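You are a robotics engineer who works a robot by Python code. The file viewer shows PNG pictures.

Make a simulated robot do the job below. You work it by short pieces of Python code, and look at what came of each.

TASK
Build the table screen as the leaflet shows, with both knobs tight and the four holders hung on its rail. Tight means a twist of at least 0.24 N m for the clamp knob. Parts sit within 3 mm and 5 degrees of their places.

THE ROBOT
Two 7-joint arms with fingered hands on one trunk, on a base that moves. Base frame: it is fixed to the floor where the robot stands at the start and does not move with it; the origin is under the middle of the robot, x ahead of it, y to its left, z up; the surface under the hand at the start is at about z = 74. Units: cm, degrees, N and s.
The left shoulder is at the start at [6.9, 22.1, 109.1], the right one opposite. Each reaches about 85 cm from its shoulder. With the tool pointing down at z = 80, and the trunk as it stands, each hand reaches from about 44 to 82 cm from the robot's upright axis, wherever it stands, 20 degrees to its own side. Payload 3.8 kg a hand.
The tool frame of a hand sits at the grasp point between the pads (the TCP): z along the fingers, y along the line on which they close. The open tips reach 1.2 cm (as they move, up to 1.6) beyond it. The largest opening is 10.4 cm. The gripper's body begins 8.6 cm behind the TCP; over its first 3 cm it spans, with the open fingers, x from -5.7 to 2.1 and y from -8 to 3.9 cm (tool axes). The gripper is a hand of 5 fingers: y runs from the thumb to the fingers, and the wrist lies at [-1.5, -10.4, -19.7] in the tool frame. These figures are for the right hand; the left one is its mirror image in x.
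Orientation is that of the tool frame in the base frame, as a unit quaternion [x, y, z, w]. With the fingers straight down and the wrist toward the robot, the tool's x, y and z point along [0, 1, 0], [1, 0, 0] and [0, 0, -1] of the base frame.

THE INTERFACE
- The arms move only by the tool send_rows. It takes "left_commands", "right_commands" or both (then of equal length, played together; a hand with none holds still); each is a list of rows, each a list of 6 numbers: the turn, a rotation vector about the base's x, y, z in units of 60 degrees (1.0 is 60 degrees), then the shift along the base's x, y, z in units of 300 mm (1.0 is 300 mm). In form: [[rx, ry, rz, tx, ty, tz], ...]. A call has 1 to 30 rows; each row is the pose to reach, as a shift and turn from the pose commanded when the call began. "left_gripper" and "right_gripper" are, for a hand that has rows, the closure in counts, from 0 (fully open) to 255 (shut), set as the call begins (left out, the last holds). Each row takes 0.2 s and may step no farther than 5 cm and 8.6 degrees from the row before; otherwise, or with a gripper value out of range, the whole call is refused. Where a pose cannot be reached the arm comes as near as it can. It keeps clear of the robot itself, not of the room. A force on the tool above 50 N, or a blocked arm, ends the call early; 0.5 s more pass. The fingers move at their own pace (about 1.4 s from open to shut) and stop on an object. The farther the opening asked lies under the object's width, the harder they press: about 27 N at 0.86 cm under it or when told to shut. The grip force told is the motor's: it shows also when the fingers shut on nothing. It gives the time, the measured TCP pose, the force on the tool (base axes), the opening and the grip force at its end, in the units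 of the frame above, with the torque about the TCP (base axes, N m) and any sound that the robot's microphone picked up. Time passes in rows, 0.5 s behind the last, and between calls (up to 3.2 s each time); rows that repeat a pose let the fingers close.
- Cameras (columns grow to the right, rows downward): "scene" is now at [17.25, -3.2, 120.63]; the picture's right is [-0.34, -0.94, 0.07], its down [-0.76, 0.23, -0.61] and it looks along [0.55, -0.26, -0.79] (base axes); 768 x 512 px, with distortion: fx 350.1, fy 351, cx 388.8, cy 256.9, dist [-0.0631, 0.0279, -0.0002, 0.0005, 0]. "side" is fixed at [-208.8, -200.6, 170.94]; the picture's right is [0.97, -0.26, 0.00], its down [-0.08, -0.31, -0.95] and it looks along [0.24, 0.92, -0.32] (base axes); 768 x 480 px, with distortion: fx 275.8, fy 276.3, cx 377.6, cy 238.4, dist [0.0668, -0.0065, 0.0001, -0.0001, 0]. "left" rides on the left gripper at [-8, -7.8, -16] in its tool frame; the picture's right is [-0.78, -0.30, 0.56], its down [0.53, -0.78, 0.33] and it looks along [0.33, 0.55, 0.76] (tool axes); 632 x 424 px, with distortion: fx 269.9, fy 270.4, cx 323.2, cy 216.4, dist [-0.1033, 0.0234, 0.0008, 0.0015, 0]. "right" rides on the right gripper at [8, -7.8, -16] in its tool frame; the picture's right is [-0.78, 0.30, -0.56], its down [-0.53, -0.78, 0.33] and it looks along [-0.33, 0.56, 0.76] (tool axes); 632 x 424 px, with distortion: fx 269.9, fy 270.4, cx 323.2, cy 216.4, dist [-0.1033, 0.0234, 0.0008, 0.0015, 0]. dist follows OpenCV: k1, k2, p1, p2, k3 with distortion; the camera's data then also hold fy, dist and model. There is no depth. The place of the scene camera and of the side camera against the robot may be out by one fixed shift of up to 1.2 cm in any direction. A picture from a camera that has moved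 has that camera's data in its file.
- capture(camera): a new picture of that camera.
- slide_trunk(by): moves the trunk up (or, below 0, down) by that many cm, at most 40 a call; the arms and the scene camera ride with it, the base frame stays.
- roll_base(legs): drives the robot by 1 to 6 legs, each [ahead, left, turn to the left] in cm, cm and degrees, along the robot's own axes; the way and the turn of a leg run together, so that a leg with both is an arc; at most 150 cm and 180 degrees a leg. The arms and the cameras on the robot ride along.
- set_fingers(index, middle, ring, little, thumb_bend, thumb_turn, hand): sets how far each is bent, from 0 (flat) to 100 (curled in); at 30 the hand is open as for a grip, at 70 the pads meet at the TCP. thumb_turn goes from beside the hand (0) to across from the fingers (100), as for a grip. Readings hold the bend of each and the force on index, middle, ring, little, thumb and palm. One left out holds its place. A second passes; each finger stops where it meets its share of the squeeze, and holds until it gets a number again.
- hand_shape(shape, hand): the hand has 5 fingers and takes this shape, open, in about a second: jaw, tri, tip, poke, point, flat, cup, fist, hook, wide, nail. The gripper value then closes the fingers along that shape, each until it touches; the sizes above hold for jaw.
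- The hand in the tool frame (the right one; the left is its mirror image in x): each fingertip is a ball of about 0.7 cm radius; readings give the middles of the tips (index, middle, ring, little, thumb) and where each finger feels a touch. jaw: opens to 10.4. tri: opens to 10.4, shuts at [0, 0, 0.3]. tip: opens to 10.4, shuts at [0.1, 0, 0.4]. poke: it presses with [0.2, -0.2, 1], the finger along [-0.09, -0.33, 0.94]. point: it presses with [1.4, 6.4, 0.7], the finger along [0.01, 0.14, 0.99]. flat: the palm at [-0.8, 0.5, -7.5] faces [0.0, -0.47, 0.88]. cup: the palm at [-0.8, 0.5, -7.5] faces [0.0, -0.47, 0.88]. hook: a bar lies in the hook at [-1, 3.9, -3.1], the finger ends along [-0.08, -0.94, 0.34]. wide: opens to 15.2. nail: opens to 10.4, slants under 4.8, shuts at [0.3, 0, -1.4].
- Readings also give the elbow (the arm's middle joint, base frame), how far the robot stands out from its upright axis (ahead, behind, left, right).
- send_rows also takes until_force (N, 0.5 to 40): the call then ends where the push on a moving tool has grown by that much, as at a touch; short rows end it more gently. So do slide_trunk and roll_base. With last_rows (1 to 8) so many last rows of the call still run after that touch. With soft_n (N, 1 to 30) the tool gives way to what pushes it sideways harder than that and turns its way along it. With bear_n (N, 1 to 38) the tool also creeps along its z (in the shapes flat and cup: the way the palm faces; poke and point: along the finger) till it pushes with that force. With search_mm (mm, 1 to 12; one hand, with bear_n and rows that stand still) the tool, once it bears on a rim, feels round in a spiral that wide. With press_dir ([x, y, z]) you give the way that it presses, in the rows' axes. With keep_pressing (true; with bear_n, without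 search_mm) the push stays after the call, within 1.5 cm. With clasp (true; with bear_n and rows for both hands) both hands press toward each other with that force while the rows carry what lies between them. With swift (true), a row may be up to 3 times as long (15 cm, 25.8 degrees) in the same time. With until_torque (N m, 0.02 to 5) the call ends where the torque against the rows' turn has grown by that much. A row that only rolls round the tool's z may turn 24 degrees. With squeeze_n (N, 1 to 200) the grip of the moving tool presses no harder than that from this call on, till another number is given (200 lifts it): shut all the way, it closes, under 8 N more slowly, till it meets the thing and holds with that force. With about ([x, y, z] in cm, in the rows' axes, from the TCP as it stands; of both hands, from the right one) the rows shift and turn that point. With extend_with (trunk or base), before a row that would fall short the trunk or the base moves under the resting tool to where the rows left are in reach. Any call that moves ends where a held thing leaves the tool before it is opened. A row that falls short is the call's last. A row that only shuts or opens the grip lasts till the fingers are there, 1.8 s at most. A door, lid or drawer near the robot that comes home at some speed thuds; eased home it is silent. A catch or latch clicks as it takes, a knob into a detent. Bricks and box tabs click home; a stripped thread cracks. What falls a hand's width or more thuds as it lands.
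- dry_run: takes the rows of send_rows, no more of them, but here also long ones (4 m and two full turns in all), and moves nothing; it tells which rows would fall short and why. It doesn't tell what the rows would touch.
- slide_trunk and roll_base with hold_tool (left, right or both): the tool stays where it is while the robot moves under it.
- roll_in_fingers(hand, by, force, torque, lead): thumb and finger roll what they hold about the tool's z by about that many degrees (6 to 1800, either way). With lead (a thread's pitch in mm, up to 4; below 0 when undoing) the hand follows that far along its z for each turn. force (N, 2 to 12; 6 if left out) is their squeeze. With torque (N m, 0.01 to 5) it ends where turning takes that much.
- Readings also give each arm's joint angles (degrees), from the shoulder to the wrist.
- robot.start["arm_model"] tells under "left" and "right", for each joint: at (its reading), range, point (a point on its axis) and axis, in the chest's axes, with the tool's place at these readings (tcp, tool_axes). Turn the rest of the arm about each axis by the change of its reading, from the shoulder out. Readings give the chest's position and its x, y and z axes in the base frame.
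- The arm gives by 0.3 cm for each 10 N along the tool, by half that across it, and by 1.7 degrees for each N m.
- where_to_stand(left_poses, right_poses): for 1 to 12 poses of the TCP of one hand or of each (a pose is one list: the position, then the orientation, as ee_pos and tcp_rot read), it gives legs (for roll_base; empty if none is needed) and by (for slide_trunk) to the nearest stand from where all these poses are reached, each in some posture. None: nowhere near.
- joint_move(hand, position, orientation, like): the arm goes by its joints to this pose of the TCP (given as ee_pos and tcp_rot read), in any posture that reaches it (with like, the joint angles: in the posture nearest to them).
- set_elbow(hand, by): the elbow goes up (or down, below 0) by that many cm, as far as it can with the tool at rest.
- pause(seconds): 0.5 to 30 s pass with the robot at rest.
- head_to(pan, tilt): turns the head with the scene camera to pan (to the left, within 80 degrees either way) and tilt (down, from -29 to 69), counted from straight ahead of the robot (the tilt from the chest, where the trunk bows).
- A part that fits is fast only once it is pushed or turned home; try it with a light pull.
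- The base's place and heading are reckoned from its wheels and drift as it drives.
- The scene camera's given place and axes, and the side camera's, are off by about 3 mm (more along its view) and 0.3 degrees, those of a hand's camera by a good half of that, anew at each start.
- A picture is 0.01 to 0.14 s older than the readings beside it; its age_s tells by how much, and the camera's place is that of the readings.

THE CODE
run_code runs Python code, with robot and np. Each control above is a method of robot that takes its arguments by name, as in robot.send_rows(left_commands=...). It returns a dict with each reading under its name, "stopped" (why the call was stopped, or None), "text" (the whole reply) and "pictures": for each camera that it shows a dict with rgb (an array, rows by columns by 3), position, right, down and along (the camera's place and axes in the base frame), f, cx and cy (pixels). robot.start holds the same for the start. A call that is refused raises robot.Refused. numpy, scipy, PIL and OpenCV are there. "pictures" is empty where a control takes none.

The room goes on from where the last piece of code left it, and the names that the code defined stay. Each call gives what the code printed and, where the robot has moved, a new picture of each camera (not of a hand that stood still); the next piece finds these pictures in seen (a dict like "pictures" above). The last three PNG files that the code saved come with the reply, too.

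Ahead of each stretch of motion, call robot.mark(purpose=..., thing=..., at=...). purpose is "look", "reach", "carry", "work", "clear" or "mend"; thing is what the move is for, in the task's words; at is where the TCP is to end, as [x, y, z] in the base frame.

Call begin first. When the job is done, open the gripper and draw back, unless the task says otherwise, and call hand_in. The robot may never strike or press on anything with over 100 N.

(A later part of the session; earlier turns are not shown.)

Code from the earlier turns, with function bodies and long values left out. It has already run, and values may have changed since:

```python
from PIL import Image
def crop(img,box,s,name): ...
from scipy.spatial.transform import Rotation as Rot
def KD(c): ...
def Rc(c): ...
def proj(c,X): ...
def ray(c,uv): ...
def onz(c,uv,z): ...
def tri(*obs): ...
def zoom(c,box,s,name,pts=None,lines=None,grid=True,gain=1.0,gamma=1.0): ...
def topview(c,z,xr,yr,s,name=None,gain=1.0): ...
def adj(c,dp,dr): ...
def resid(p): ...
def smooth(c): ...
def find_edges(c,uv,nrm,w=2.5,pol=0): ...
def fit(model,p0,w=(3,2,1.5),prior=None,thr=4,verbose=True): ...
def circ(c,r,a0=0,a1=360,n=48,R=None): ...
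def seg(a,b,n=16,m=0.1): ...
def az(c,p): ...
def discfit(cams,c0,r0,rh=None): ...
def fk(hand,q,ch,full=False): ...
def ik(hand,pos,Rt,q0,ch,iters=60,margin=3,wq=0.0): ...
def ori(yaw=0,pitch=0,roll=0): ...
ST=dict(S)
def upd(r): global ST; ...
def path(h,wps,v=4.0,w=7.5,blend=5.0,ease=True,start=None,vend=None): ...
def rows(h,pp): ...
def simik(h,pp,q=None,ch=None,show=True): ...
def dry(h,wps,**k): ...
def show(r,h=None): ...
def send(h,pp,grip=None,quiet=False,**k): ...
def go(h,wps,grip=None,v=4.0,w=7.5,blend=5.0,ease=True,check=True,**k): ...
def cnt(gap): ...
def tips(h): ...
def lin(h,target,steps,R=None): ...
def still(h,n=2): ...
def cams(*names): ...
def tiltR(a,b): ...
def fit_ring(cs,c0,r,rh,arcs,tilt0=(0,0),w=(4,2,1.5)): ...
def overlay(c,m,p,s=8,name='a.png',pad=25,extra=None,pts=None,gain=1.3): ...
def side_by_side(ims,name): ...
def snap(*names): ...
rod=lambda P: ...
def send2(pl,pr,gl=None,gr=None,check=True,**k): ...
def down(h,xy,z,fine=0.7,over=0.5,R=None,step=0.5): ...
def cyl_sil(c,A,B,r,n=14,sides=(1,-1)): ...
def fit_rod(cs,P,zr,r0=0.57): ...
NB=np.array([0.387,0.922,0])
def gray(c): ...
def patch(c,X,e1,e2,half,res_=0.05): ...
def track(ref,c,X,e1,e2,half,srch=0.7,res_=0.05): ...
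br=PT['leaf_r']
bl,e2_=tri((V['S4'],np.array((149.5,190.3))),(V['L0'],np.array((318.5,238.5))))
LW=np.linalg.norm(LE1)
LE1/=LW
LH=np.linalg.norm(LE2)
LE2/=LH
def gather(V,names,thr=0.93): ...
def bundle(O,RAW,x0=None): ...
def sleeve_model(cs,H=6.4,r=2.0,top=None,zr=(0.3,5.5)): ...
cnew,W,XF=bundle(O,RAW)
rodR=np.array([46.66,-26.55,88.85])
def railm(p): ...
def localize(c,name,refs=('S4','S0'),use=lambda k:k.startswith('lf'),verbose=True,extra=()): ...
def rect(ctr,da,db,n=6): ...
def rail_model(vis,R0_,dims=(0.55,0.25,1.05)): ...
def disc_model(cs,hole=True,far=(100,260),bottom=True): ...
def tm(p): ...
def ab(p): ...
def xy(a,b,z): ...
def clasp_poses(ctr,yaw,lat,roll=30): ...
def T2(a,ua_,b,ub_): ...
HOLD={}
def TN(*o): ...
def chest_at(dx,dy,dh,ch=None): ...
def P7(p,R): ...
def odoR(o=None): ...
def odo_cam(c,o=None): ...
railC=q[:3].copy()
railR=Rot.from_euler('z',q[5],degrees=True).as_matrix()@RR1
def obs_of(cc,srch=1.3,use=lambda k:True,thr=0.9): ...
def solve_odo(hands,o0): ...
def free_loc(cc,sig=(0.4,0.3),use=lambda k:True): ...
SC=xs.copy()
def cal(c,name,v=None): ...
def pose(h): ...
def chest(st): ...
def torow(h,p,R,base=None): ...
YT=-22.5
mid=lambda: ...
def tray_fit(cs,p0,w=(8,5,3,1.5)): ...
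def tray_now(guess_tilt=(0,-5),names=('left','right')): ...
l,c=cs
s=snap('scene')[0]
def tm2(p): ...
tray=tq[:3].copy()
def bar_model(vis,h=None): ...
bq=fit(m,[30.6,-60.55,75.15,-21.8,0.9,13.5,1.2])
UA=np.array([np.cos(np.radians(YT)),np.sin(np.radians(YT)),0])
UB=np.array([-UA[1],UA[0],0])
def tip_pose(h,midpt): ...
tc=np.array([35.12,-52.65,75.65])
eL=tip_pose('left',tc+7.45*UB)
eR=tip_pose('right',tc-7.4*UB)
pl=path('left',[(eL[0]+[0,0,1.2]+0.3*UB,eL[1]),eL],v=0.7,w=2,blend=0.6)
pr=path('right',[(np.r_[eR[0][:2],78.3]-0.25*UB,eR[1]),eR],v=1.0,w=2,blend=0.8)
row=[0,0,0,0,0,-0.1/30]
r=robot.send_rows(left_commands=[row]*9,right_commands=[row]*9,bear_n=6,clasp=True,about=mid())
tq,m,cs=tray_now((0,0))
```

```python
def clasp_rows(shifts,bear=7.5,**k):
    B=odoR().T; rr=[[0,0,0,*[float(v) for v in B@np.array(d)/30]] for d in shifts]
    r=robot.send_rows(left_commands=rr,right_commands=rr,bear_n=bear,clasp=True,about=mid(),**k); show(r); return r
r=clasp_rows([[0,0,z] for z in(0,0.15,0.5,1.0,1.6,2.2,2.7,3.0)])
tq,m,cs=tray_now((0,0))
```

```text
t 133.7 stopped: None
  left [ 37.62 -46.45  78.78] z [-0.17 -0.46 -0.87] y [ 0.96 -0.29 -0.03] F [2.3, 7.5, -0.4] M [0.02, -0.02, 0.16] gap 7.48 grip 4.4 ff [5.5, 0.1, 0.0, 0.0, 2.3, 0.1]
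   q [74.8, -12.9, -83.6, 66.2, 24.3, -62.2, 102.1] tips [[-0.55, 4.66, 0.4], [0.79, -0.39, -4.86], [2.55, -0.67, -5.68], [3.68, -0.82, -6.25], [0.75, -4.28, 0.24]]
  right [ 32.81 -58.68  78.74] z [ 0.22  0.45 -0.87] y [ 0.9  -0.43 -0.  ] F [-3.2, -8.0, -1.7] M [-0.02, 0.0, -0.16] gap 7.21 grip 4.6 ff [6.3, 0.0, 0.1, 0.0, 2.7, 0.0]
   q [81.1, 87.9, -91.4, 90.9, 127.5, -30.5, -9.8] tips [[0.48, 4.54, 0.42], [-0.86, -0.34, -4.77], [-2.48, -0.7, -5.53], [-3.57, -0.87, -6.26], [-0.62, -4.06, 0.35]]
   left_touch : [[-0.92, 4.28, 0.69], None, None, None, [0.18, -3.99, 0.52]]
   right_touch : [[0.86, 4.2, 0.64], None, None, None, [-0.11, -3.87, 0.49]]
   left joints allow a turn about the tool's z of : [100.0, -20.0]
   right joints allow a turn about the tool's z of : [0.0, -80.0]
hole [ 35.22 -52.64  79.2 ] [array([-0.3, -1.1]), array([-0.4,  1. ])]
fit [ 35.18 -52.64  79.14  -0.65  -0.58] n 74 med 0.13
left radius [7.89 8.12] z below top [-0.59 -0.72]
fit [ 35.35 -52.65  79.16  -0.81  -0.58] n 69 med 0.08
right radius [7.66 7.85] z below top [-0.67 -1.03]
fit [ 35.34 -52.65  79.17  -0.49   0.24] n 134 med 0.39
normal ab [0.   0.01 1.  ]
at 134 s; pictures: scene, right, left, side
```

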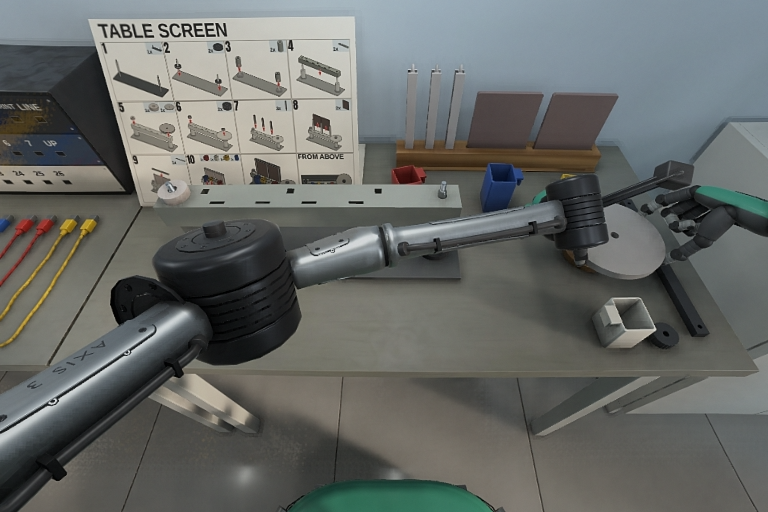

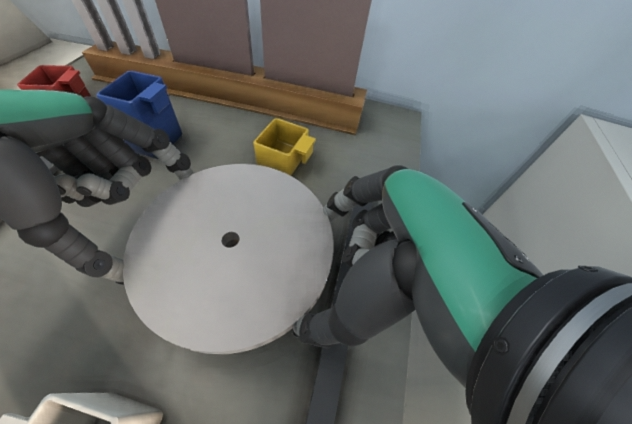

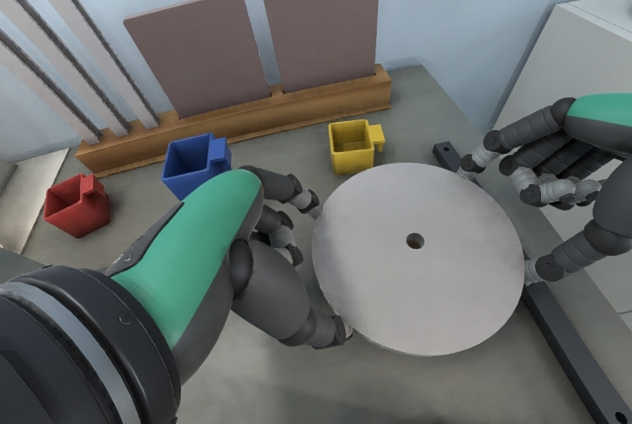

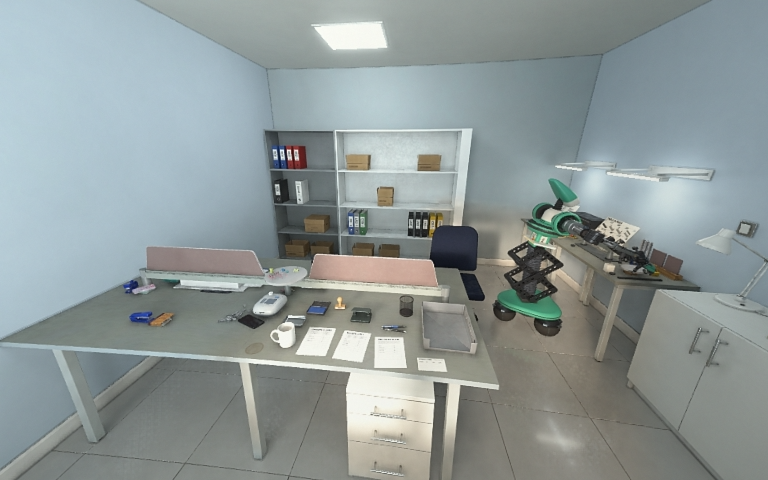

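```python
rodR=np.array([46.62,-26.6,88.85]); rodL=np.array([61.15,8.52,88.85])
tcur=np.array([35.28,-52.65,79.16]); tg=np.r_[rodR[:2],91.2]
pp=path('left',[(tcur+[0.5,1,11.5],None),(tcur*[1,1,0]+[4.5,10,92.8],None),(tg+[0,0,1.8],None),(tg,None)],v=2.3,blend=4,start=(tcur,np.eye(3)))
sh=[p_-tcur for p_,_ in pp]; print(len(sh))
rr=[[0,0,0,*[float(v) for v in d/30]] for d in sh]; d=robot.dry_run(left_commands=rr,right_commands=rr); print(d['text'][:200])
if 'every row' in d['text']:
    r=clasp_rows(sh); tq,m,cs=tray_now((0,0))
```

```text
19
every row is in reach
left fingertips at the last pose, as now bent (base frame): [[53.0, -22.6, 90.7], [49.6, -17.4, 94.8], [49.8, -15.5, 94.6], [50.1, -14.2, 94.5], [44.9, -18.7, 90.5]]
right finger
t 136.4 stopped: stopped in row 11 (right hand): the held thing left the tool; the commanded pose is now the measured one
  left [ 42.01 -36.27  92.26] z [-0.17 -0.47 -0.87] y [ 0.95 -0.3  -0.02] F [0.4, 0.2, -0.3] M [0.04, -0.02, -0.01] gap 7.0 grip 0.1 ff [0.0, 0.0, 0.0, 0.1, 0.0, 0.0]
   q [78.7, 7.3, -68.1, 97.1, 33.8, -80.0, 93.3] tips [[-0.59, 4.3, 0.42], [0.79, -0.39, -4.86], [2.55, -0.67, -5.68], [3.68, -0.82, -6.25], [0.4, -4.16, 0.24]]
  right [ 36.81 -49.51  92.07] z [ 0.21  0.45 -0.87] y [ 0.9  -0.43 -0.  ] F [-0.2, -0.2, 0.8] M [0.03, 0.02, 0.0] gap 7.3 grip 0.1 ff [0.0, 0.1, 0.0, 0.1, 0.0, 0.0]
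   q [87.2, 89.8, -76.2, 110.8, 98.8, -43.8, 31.0] tips [[0.58, 4.4, 0.37], [-0.86, -0.34, -4.77], [-2.48, -0.7, -5.53], [-3.57, -0.87, -6.26], [-0.52, -4.35, 0.2]]
   left joints allow a turn about the tool's z of : [70.0, -100.0]
   right joints allow a turn about the tool's z of : [170.0, -140.0]
   heard : thud
   stopped in row 11 (right hand) : the held thing left the tool; the commanded pose is now the measured one
hole [ 70.29 -18.73  95.95] [array([-1.7, -2.9]), array([0.6, 3. ])]
fit [ 94.02  -9.11  85.55   8.99 -36.71] n 43 med 0.47
left radius [41.95 45.35] z below top [38.07 42.08]
fit [ 95.47  -2.19  86.7   26.49 -26.76] n 29 med 0.68
right radius [54.56 58.91] z below top [48.71 50.82]
fit [ 97.01  -4.76  85.44  23.86 -39.72] n 43 med 0.46
normal ab [-0.43 -0.58  0.69]
at 136 s; pictures: scene, right, left, side
```

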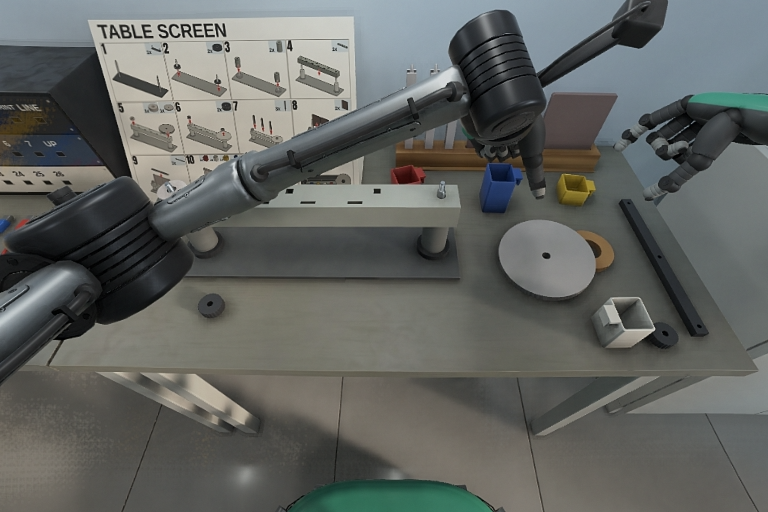

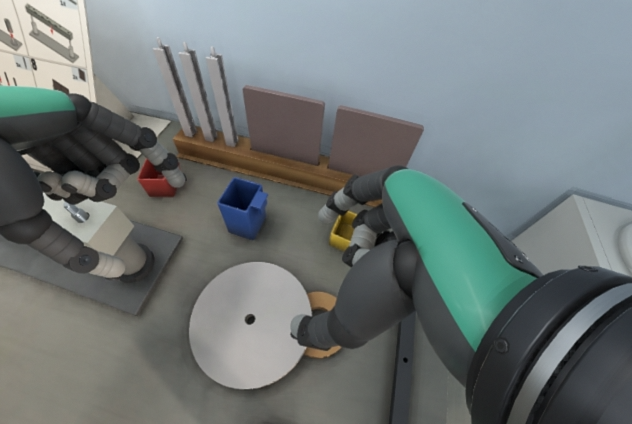

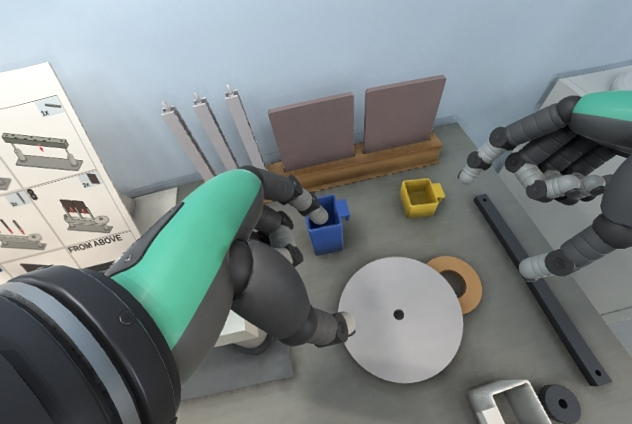

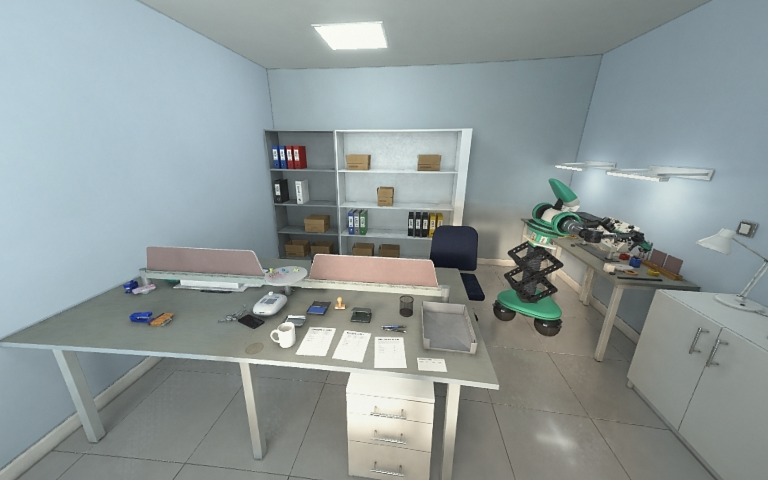

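```python
l,c,s=cams('left','right','scene'); W['L18'],W['R18'],W['S18']=l,c,s
X,e=tri((l,np.array((398.7,314.7))),(c,np.array((249.5,319))),(s,np.array((546.3,255.5)))); print(X,e)
def tm3(p):
    R=tiltR(p[3],p[4]); L=[(cc,circ(p[:3],0.63,n=20,R=R)) for cc in(l,c,s)]
    return L+[(l,circ(p[:3],7.5,-130,50,60,R)),(c,circ(p[:3],7.5,-70,100,60,R)),(s,circ(p[:3],7.5,-130,60,60,R)),(s,circ(p[:3]-1.2*R[:,2],7.5,110,190,20,R)),(l,circ(p[:3]-1.2*R[:,2],7.5,130,190,20,R))]
tq=fit(tm3,list(X)+[-5,2],w=(5,3,1.5)); Rt=tiltR(tq[3],tq[4]); print('ab',ab(tq[:3]),'normal',ab(Rt[:,2]))
rq=fit(lambda p:[(cc,circ([p[0],p[1],p[2]],p[3],-190,-30,30)) for cc in(s,l)],[36.6,-49.9,75.15,4.5]); print('ring',ab(rq[:3]))
side_by_side([overlay(s,tm3,tq,5,None,extra=[circ(rq[:3],rq[3])]),overlay(l,tm3,tq,4,None,extra=[circ(rq[:3],rq[3])])],'a.png')
# have the neighbours moved?
A=np.array(topview(W['S14'],76,(12,70),(-72,-20),16)).mean(-1);B=np.array(topview(s,76,(12,70),(-72,-20),16)).mean(-1)
Image.fromarray(np.clip(np.dstack([A,B*A.mean()/B.mean(),B*A.mean()/B.mean()])*1.5,0,255).astype(np.uint8)).save('b.png')
```

```text
[ 37.56 -42.44  75.83] [array([-1.1, -0.4]), array([-0. ,  0.3]), array([0.7, 0.2])]
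fit [ 37.51 -42.5   76.    -4.41  -0.62] n 232 med 0.33
ab [ 51.03 -24.67  76.  ] normal [-0.04  0.07  1.  ]
fit [ 36.35 -50.8   75.05   4.02] n 57 med 0.32
ring [ 53.18 -32.77  75.05]
at 136 s; pictures: a.png, b.png
```

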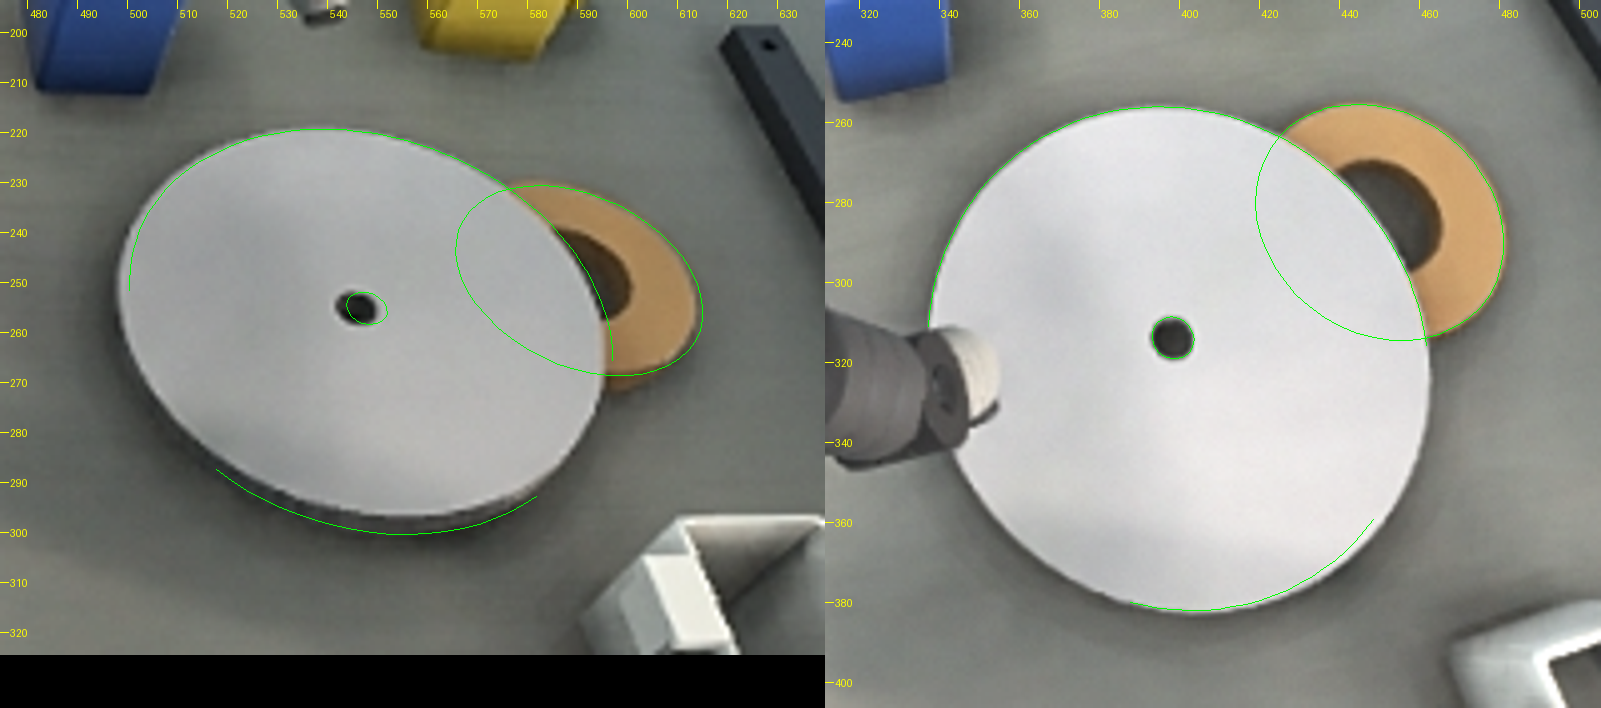

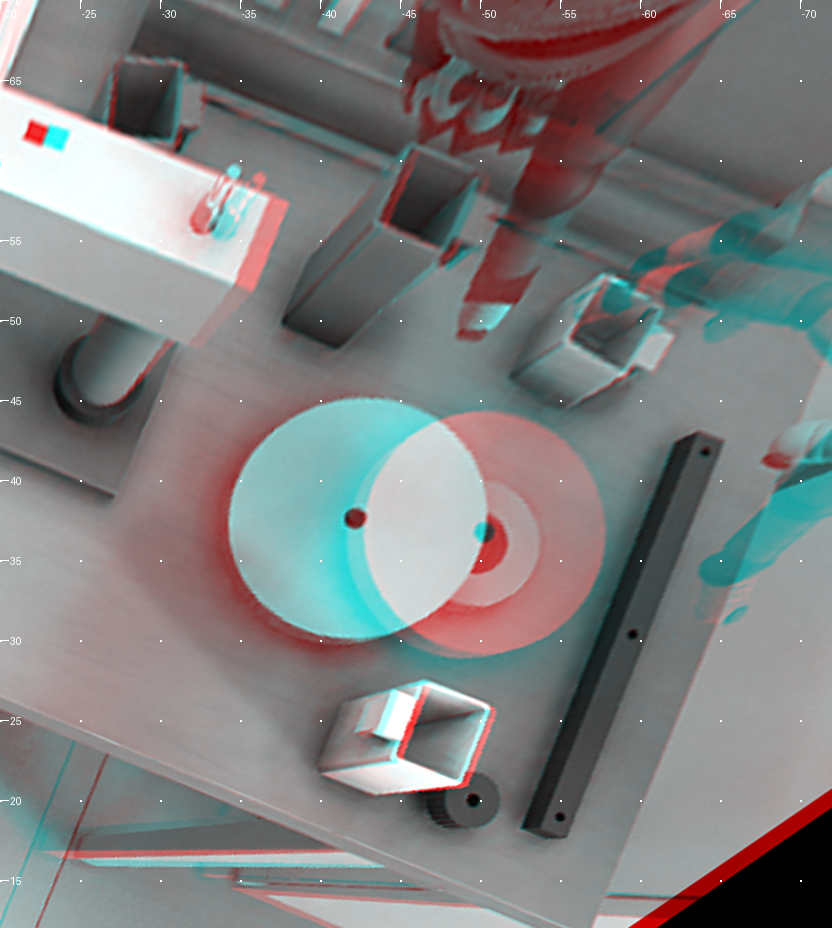

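```python
l,c,s=snap('left','right','scene')
for cc in(l,c): pass
l2=localize(l,'l'); s2,x_=free_loc(s,use=lambda k:k!='tray')
l,s=l2,s2
tq=fit(tm3,tq,w=(5,3,1.5)); Rt=tiltR(tq[3],tq[4]); print('ab',ab(tq[:3]),'normal',ab(Rt[:,2]))
tqL=fit(lambda p:[x for x in tm3(p) if x[0] is l],tq);tqR=fit(lambda p:[x for x in tm3(p) if x[0] is c],tq);tqS=fit(lambda p:[x for x in tm3(p) if x[0] is s],tq)
def hand_spheres(h,shape='tip',gap=7.1):
    g=gap/2+0.7; sp=[]
    def cap(a,b,r,n=4):
        for t in np.linspace(0,1,n): sp.append(np.r_[np.array(a)*(1-t)+np.array(b)*t,r])
    def finger(x,xm,open_,dz=0):
        M=[xm,2.7,-8.3-dz]
        if open_: Pp=[(x+xm)/2,min(g+0.9,5.6),-3.9-dz]; D=[x,g+0.55,-1.3-dz]; T=[x,g,0.35-dz]
        else: Pp=[xm,3.3,-3.9-dz]; D=[x,0.9,-3.3-dz]; T=[x,-0.5,-5.2-dz]
        cap(M,Pp,0.95);cap(Pp,D,0.85,3);cap(D,T,0.72,3)
    finger(0.5 if shape=='tip' else 0.9,1.1,True); finger(-0.9,-0.9,shape!='tip'); finger(-2.6,-2.8,shape=='jaw',0.5); finger(-3.9,-4.7,shape=='jaw',1.5)
    cap([0,-g,0.25],[0,-g-0.7,-1.9],0.85,3);cap([0,-g-0.7,-1.9],[0,-min(g+0.3,4.9),-5.2],0.95);cap([0,-min(g+0.3,4.9),-5.8],[0.2,-3.6,-10],1.6)
    for x in(0.4,-1.8,-4.0): cap([x,2.0,-9.0],[x*0.75-0.4,-4.6,-13.2],1.8,5)
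    cap([-1.5,-5.8,-13.6],[-1.5,-8.3,-16.9],3.0,3); sp.append(np.array([-1.5,-10.4,-19.7,4.6]))
    sp.append(np.array([8.6,-8.5,-17.0,2.9])); cap([2,-7,-17],[8,-8,-17.5],0.9)
    sp=np.array(sp)
    if h=='left': sp[:,0]*=-1
    return sp
def box(c_,half,yaw): return ('box',np.array(c_,float),np.array(half,float),Rot.from_euler('z',yaw,degrees=True).as_matrix())
def cyl(c_,r,z0,z1): return ('cyl',np.array(c_[:2],float),r,z0,z1)
def sdf(o,X):
    if o[0]=='box': q=abs((X-o[1])@o[3])-o[2]
    else: q=np.c_[np.linalg.norm(X[:,:2]-o[1],axis=1)-o[2],abs(X[:,2]-(o[3]+o[4])/2)-(o[4]-o[3])/2]
    return np.linalg.norm(np.maximum(q,0),axis=1)+np.minimum(q.max(1),0)
yr=np.degrees(np.arctan2(railR[1,0],railR[0,0]))
OBS={'rail':box(railC-[0,0,2],[2.3,21.5,2],yr),'plate':box(railC*[1,1,0]+[0,0,74.35],[5.7,23.1,0.4],yr),'slR':cyl(rodR,2,74,82.5),'padR':cyl(rodR,2.7,74,75.8),'studR':cyl(rodR,.6,86,88.85),'slL':cyl(rodL,2,74,87.7),
'rack':box(xy(77,-20.4,75.9),[2.3,20.4,1.95],-22),'wall':box(xy(94,0,100),[10,100,60],-22.7),'bar':box([30.6,-60.45,74.55],[13.6,.93,.6],-21.4),'knobR':cyl([20.04,-49.96],1.8,74,75.7),
'leaflet':('box',(bl+br)/2+LE2*LH/2,np.array([LW/2,LH/2,0.2]),np.array([LE1,LE2,np.cross(LE1,LE2)]).T)}
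for k,H in HOLD.items():
    z=H['c'][2]; OBS[k]=box([*H['c'][:2],(z+73.95)/2],[2.15,2.42,(z-73.95)/2],H['yaw']); u=Rot.from_euler('z',H['yaw'],degrees=True).apply([1,0,0]); OBS[k+'_hook']=box(H['c']+2.8*u-[0,0,1.1],[0.65,1.3,1.1],H['yaw'])
for i,b in enumerate((-2.6,-6.6,-10.55)): OBS[f'post{i+1}']=box(xy(76.55,b,85.9),[.6,.75,8.2],-22)
OBS['panA']=box(xy(76.85,-20.1,83.5),[.35,5.9,5.75],-22); OBS['panB']=box(xy(77,-33.4,83.5),[.35,5.9,5.75],-22)
def clear(h,poses,shape='tip',gap=7.1,skip=(),n=4):
    sp=hand_spheres(h,shape,gap); best={}
    for p_,R in poses:
        X=p_+sp[:,:3]@R.T
        for k,o in OBS.items():
            if k in skip: continue
            d=sdf(o,X)-sp[:,3]; i=d.argmin()
            if k not in best or d[i]<best[k][0]: best[k]=(round(float(d[i]),1),int(i))
    return sorted(best.items(),key=lambda x:x[1][0])[:n]
for yaw in(-22,-10,0,10):
  for roll in(30,20):
    aL,aR=clasp_poses([tq[0],tq[1],75.3],yaw,7.7,roll); aR=(aR[0]+[0,0,0.9],aR[1])
    print(yaw,roll,'L',clear('left',[(aL[0]+[0,0,z],aL[1]) for z in(0,2,4,6,9,12)],n=2),'R',clear('right',[(aR[0]+[0,0,z],aR[1]) for z in(0,2,4)],n=2))
    simik('left',path('left',[aL])); simik('right',path('right',[aR]))
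```

```text
localize l 15 [0.03 0.07 0.04] [ 0.09 -0.07 -0.03] px 0.12
free_loc 63 [-0.1  -0.26  0.02  0.13 -0.03  0.04] 0.08
fit [ 37.6  -42.41  75.88  -5.72  -0.31] n 261 med 0.14
ab [ 51.08 -24.55  75.88] normal [-0.04  0.09  1.  ]
fit [ 37.55 -42.33  76.13  -4.95   0.83] n 100 med 0.13
fit [ 37.58 -42.47  76.04  -5.94  -0.2 ] n 80 med 0.03
fit [ 37.66 -42.44  75.79  -6.28  -0.18] n 91 med 0.09
-22 30 L [('rail', (-2.0, 62)), ('slR', (-1.6, 30))] R [('white', (4.0, 43)), ('bar', (4.2, 33))]
left q [ 65.  12. -80.  93.  19. -60.  95.] elbow [37. 12. 92.] err 0.01 0.0 worst 0.02
right q [ 74.  86. -88. 103. 109. -22.   9.] elbow [ -9. -52. 107.] err 0.0 0.0 worst 0.01
-22 20 L [('rail', (-1.1, 62)), ('slR', (-0.3, 61))] R [('white', (4.0, 43)), ('bar', (5.4, 33))]
left q [ 69.   7. -82.  89.  22. -69.  92.] elbow [38.  9. 94.] err 0.01 0.0 worst 0.03
right q [ 76.  85. -88. 109.  79. -27.  33.] elbow [ -8. -52. 107.] err 0.0 0.0 worst 0.0
-10 30 L [('rail', (-0.7, 32)), ('slR', (0.5, 31))] R [('bar', (5.0, 33)), ('yellow', (6.0, 3))]
left q [ 64.   9. -82.  95.  11. -72. 110.] elbow [37. 10. 91.] err 0.01 0.0 worst 0.02
right q [ 73.  79. -85.  92. 126. -34. -16.] elbow [ -6. -52. 105.] err 0.0 0.0 worst 0.01
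-10 20 L [('rail', (-0.5, 31)), ('slR', (0.9, 30))] R [('white', (5.9, 43)), ('bar', (6.1, 33))]
left q [ 68.   3. -84.  90.  17. -80. 105.] elbow [37.  7. 93.] err 0.01 0.0 worst 0.02
right q [ 76.  80. -86.  99. 103. -31.   1.] elbow [ -6. -52. 106.] err 0.01 0.0 worst 0.02
0 30 L [('rail', (1.7, 33)), ('plate', (1.9, 33))] R [('yellow', (3.8, 33)), ('yellow_hook', (4.5, 33))]
left q [ 63.   4. -84.  94.   7. -82. 120.] elbow [36.  8. 91.] err 0.01 0.0 worst 0.03
right q [ 74.  72. -82.  82. 131. -44. -28.] elbow [ -2. -52. 104.] err 0.0 0.0 worst 0.02
0 20 L [('rail', (1.7, 33)), ('plate', (3.1, 33))] R [('yellow', (4.3, 33)), ('yellow_hook', (5.0, 33))]
left q [ 67.  -1. -85.  88.  14. -89. 115.] elbow [36.  5. 93.] err 0.01 0.0 worst 0.03
right q [ 76.  75. -83.  91. 114. -39. -18.] elbow [ -3. -52. 105.] err 0.0 0.0 worst 0.0
10 30 L [('plate', (2.3, 33)), ('rail', (4.1, 23))] R [('yellow', (1.8, 33)), ('yellow_hook', (2.8, 33))]
left q [ 62.  -2. -86.  91.   4. -92. 129.] elbow [34.  6. 91.] err 0.0 0.0 worst 0.0
right q [ 75.  65. -80.  72. 132. -56. -37.] elbow [  1. -52. 103.] err 0.0 0.0 worst 0.02
10 20 L [('plate', (3.3, 33)), ('rail', (4.1, 33))] R [('yellow', (2.6, 33)), ('yellow_hook', (3.6, 33))]
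left q [ 66.  -7. -86.  85.  13. -97. 123.] elbow [34.  3. 93.] err 0.0 0.0 worst 0.0
right q [ 76.  69. -81.  82. 120. -48. -31.] elbow [ -1. -52. 104.] err 0.0 0.0 worst 0.01
at 136 s; pictures: none, as the robot has not moved
```

```python
SC=SC+x_
def tip_pose(h,midpt,dirv,yaw,roll):
    R0_=ori(yaw,0,roll); T=np.array(ST[h+'_fingertips'])[[0,4]]; T[:,0]=np.array([0.58,0.05])*(1 if h=='right' else -1); d=R0_@(T[0]-T[1]); d/=np.linalg.norm(d)
    dv=np.array(dirv,float)/np.linalg.norm(dirv); ax=np.cross(d,dv); R1=Rot.from_rotvec(ax/np.linalg.norm(ax)*np.arcsin(np.linalg.norm(ax))).as_matrix()@R0_
    return np.array(midpt)-R1@T.mean(0),R1
robot.mark(purpose='mend',thing='round tray that fell back on the table',at=[37.5,-34.8,75.3])
tc=np.array([37.58,-42.45,0])
eL=tip_pose('left',tc+[0,7.6,75.05],[1,0,-0.012],0,-30); eR=tip_pose('right',tc+[0,-7.45,76.1],[1,0,-0.025],0,30)
pl=path('left',[(eL[0]+[-2.2,0,13],eL[1]),(eL[0]+[-1.2,0.2,4],None),(eL[0]+[0,0.1,1.3],None)],v=2.5,blend=2)
pr=path('right',[(eR[0]+[0,-0.3,10],eR[1]),(eR[0]+[0,-0.1,1.3],None)],v=2.3,blend=2)
print(clear('left',pl),clear('right',pr))
r=send2(pl,pr)
for h in('left','right'): T=tips(h)[[0,4]]; print(h,T,np.hypot(*(T[:,:2]-tc[:2]).T))
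```

```text
[('rail', (2.4, 56)), ('plate', (3.0, 33)), ('slR', (3.3, 33)), ('padR', (3.7, 33))] [('yellow', (4.5, 33)), ('yellow_hook', (5.0, 33)), ('bar', (6.2, 33)), ('white', (7.6, 43))]
t 138.9 stopped: None
  left [ 37.18 -34.14  76.41] z [ 0.01 -0.5  -0.87] y [ 1.    0.06 -0.02] F [-0.2, -0.3, -0.4] M [-0.01, 0.03, 0.0] gap 7.07 grip 0.0 ff [0.0, 0.0, 0.1, 0.0, 0.0, 0.1]
   q [65.9, 3.5, -85.9, 95.8, 9.9, -87.0, 125.0] tips [[-0.62, 4.34, 0.47], [0.79, -0.39, -4.86], [2.55, -0.67, -5.68], [3.68, -0.82, -6.25], [0.4, -4.16, 0.24]]
  right [ 37.5  -50.3   77.66] z [ 0.    0.5  -0.87] y [ 1.   -0.07 -0.04] F [0.3, 0.3, -0.6] M [0.01, 0.01, 0.02] gap 7.29 grip 0.1 ff [0.0, 0.1, 0.0, 0.0, 0.1, 0.0]
   q [73.3, 74.1, -79.1, 85.4, 124.7, -44.4, -18.9] tips [[0.58, 4.4, 0.37], [-0.86, -0.34, -4.77], [-2.48, -0.7, -5.53], [-3.57, -0.87, -6.26], [-0.52, -4.35, 0.2]]
   left joints allow a turn about the tool's z of : [360.0, -80.0]
   right joints allow a turn about the tool's z of : [160.0, -70.0]
  err L [-0.31  0.18 -0.07] R [-0.03  0.12  0.17]
left [[ 41.55 -34.63  76.21]
 [ 33.   -34.18  76.1 ]] [8.77 9.45]
right [[ 41.93 -49.9   77.47]
 [ 33.13 -50.36  77.39]] [8.63 9.08]
at 139 s; pictures: scene, right, left, side
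```

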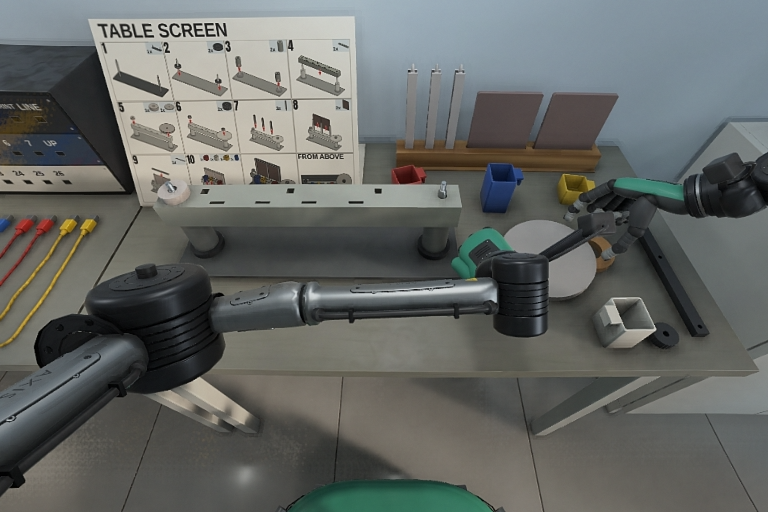

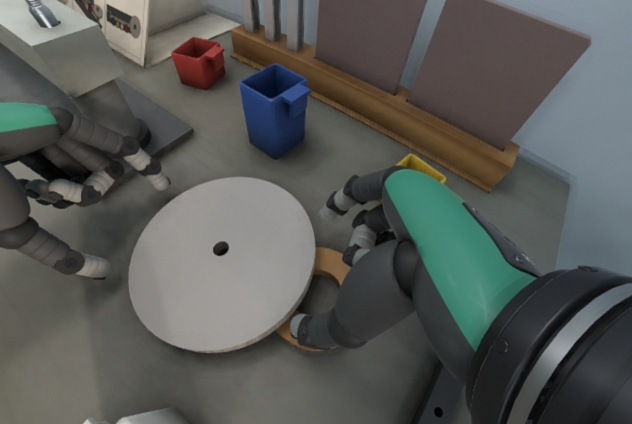

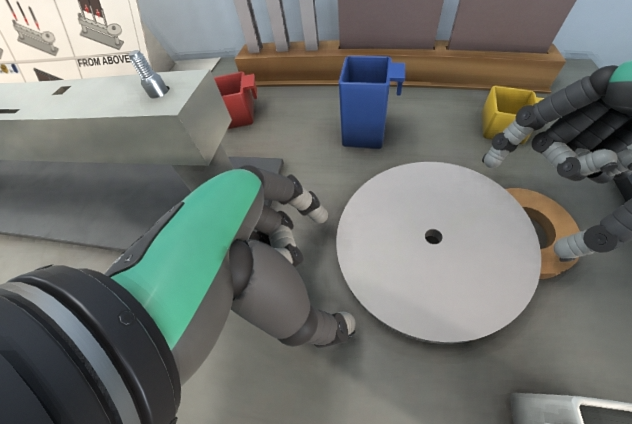

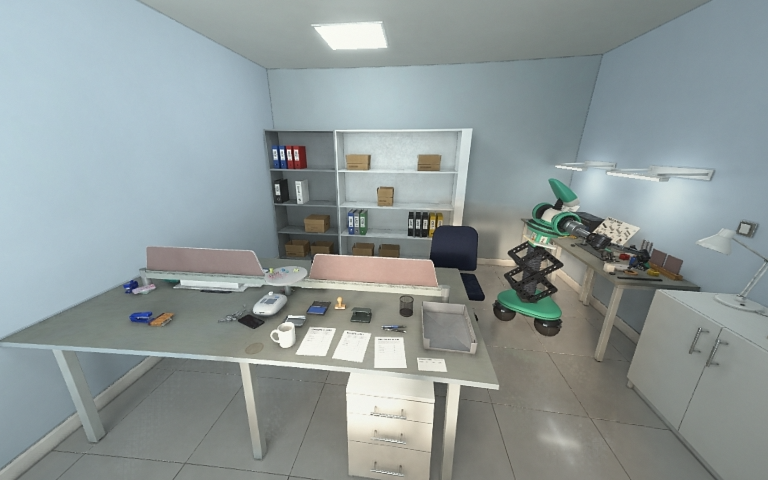

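```python
def tip_pose2(h,midpt,dirv):
    p0,R0_=pose(h); T=np.array(ST[h+'_fingertips'])[[0,4]]; d=R0_@(T[0]-T[1]); d/=np.linalg.norm(d)
    dv=np.array(dirv,float)/np.linalg.norm(dirv); ax=np.cross(d,dv); R1=Rot.from_rotvec(ax/np.linalg.norm(ax)*np.arcsin(np.linalg.norm(ax))).as_matrix()@R0_
    return np.array(midpt)-R1@T.mean(0),R1
l,c=cams('left','right')
for cc in(l,c):
    fit(lambda p:[(cc,circ(p[:3],0.63,n=20,R=tiltR(p[3],p[4]))),(cc,circ(p[:3],7.5,-50,50,40,tiltR(p[3],p[4]))),(cc,circ(p[:3],7.5,60,120,20,tiltR(p[3],p[4]))),(cc,circ(p[:3],7.5,-120,-60,20,tiltR(p[3],p[4])))],tq,prior=lambda q:[(q[2]-75.88)*20,(q[3]+5.7)*3,q[4]*3])
eL=tip_pose2('left',tc+[-0.05,7.45,74.92],[1,0.015,-0.016]); eR=tip_pose2('right',tc+[0,-7.3,76.05],[1,-0.015,-0.028])
pl=path('left',[(eL[0]+[0,0.05,0.35],eL[1]),eL],v=0.35,w=1.2,blend=0.2); pr=path('right',[(eR[0]+[0,-0.05,0.35],eR[1]),eR],v=0.35,w=1.2,blend=0.2)
r=send2(pl,pr,until_force=3)
for h in('left','right'): T=tips(h)[[0,4]]; print(h,T,np.hypot(*(T[:,:2]-tc[:2]).T))
```

```text
fit [ 37.5  -42.49  75.91  -5.8   -0.08] n 103 med 0.0
fit [ 37.62 -42.5   75.92  -5.7   -0.04] n 103 med 0.02
t 140.7 stopped: None
  left [ 37.72 -34.79  75.3 ] z [ 0.02 -0.5  -0.87] y [ 0.99  0.13 -0.05] F [0.1, 0.0, -0.3] M [-0.03, 0.04, 0.0] gap 7.07 grip 0.0 ff [0.0, 0.0, 0.0, 0.1, 0.1, 0.0]
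   q [64.6, 1.0, -84.9, 91.4, 9.5, -87.5, 127.1] tips [[-0.62, 4.34, 0.47], [0.79, -0.39, -4.86], [2.55, -0.67, -5.68], [3.68, -0.82, -6.25], [0.4, -4.16, 0.24]]
  right [ 37.6  -49.92  76.13] z [-0.    0.5  -0.87] y [ 0.99 -0.13 -0.08] F [0.1, -0.1, 1.3] M [0.02, 0.04, 0.02] gap 7.29 grip 0.7 ff [0.0, 0.0, 0.0, 0.0, 0.7, 0.1]
   q [73.2, 73.9, -80.7, 86.8, 120.3, -41.6, -12.0] tips [[0.58, 4.4, 0.37], [-0.86, -0.34, -4.77], [-2.48, -0.7, -5.53], [-3.57, -0.87, -6.26], [-0.52, -4.35, 0.2]]
   right_touch : [None, None, None, None, [-1.08, -4.73, 1.08]]
   left joints allow a turn about the tool's z of : [360.0, -70.0]
   right joints allow a turn about the tool's z of : [160.0, -70.0]
  err L [ 0.3  -0.05  0.12] R [ 0.05 -0.   -0.15]
left [[ 42.11 -34.97  74.99]
 [ 33.55 -35.12  75.1 ]] [8.74 8.37]
right [[ 42.04 -49.8   75.76]
 [ 33.22 -49.71  76.03]] [8.6  8.46]
at 141 s; pictures: scene, right, left, side
```

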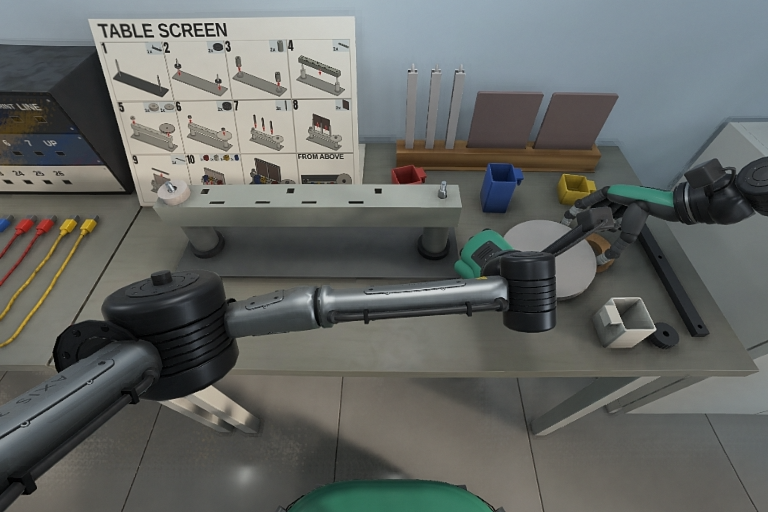

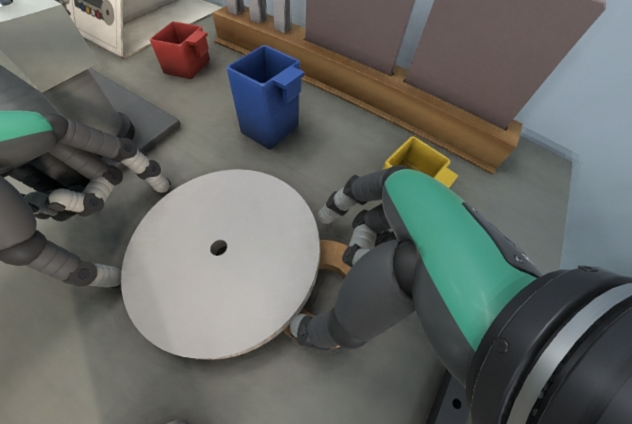

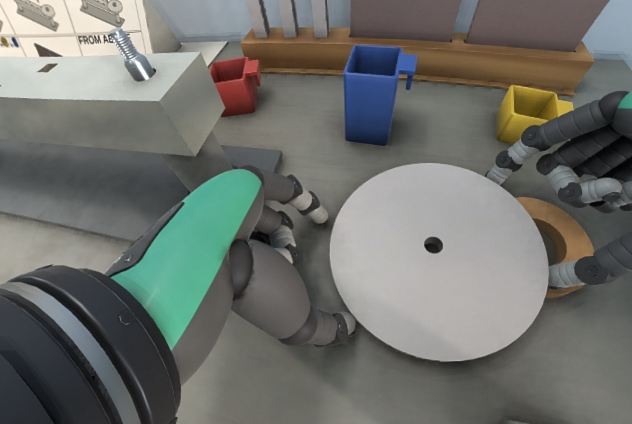

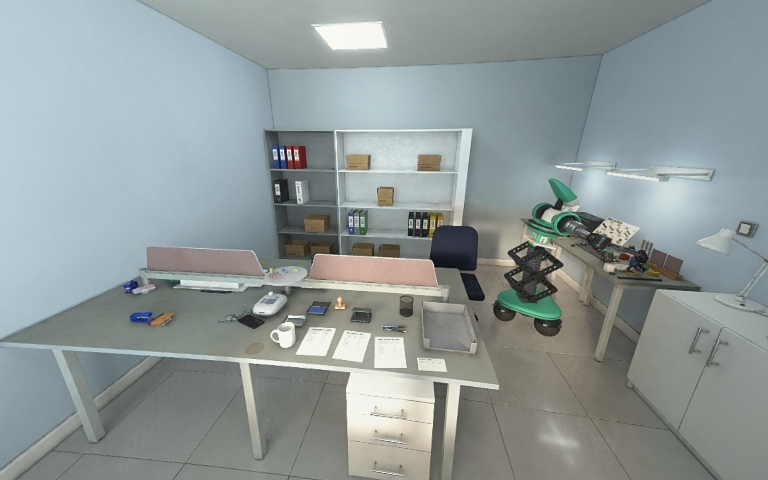

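```python
rl=[0,0,0,-0.15/30,0,-0.25/30]; rr_=[0,0,0,0,0,0.05/30]
r=robot.send_rows(left_commands=[rl]*10,right_commands=[rr_]*10,bear_n=9,clasp=True,about=mid()); show(r)
def tray_rel(guess):
    l,c=snap('left','right'); out=[]
    for h,cc in(('left',l),('right',c)):
        y0=np.degrees(np.arctan2(*pose(h)[1][[1,0],1]))
        mm=lambda p:[(cc,circ(p[:3],0.63,n=20,R=tiltR(p[3],p[4]))),(cc,circ(p[:3],7.5,y0-45,y0+45,40,tiltR(p[3],p[4]))),(cc,circ(p[:3],7.5,y0+70,y0+110,20,tiltR(p[3],p[4]))),(cc,circ(p[:3],7.5,y0-110,y0-70,20,tiltR(p[3],p[4]))),(cc,circ(p[:3],7.5,y0+150,y0+210,20,tiltR(p[3],p[4])))]
        q=fit(mm,guess,w=(7,4,2,1.5)); Rt=tiltR(q[3],q[4]); Q=(tips(h)[[0,4]]-q[:3])@Rt; print(h,'radius',np.hypot(Q[:,0],Q[:,1]),'z below top',Q[:,2]); out.append(q)
    return out,(l,c)
o_,cs=tray_rel(tq)
```

```text
t 143.2 stopped: None
  left [ 37.51 -35.86  75.3 ] z [ 0.01 -0.49 -0.87] y [ 0.99  0.13 -0.06] F [-0.7, 9.7, 4.1] M [0.07, 0.24, -0.04] gap 7.3 grip 6.4 ff [4.0, 0.0, 0.0, 0.1, 10.1, 0.0]
   q [64.7, -1.5, -84.4, 88.1, 9.9, -86.8, 126.3] tips [[-0.71, 4.62, 0.39], [0.79, -0.39, -4.86], [2.55, -0.67, -5.68], [3.68, -0.82, -6.25], [0.87, -4.02, 0.32]]
  right [ 37.64 -48.64  76.46] z [-0.    0.49 -0.87] y [ 0.99 -0.13 -0.08] F [-0.8, -7.1, 2.8] M [-0.05, 0.07, -0.02] gap 7.29 grip 4.8 ff [3.1, 0.0, 0.0, 0.0, 6.1, 0.0]
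   q [73.5, 74.4, -81.0, 89.5, 117.9, -40.4, -8.9] tips [[0.46, 4.51, 0.29], [-0.86, -0.34, -4.77], [-2.48, -0.7, -5.53], [-3.57, -0.87, -6.26], [-1.06, -4.03, 0.2]]
   left_mean force : [0.4, 6.28, 3.8]
   left_touch : [[-0.94, 4.24, 0.6], None, None, None, [0.89, -4.24, 0.75]]
   right_mean force : [-0.39, -4.82, 2.48]
   right_touch : [[0.77, 4.2, 0.57], None, None, None, [-0.8, -4.17, 0.59]]
   left joints allow a turn about the tool's z of : [360.0, -60.0]
   right joints allow a turn about the tool's z of : [160.0, -80.0]
fit [ 37.72 -42.39  75.87  -5.79  -0.66] n 120 med 0.11
left radius [7.79 7.94] z below top [-0.24 -0.32]
fit [ 37.8  -42.42  75.84  -5.43  -0.67] n 116 med 0.12
right radius [7.63 7.81] z below top [-0.4  -0.33]
at 143 s; pictures: scene, right, left, side
```

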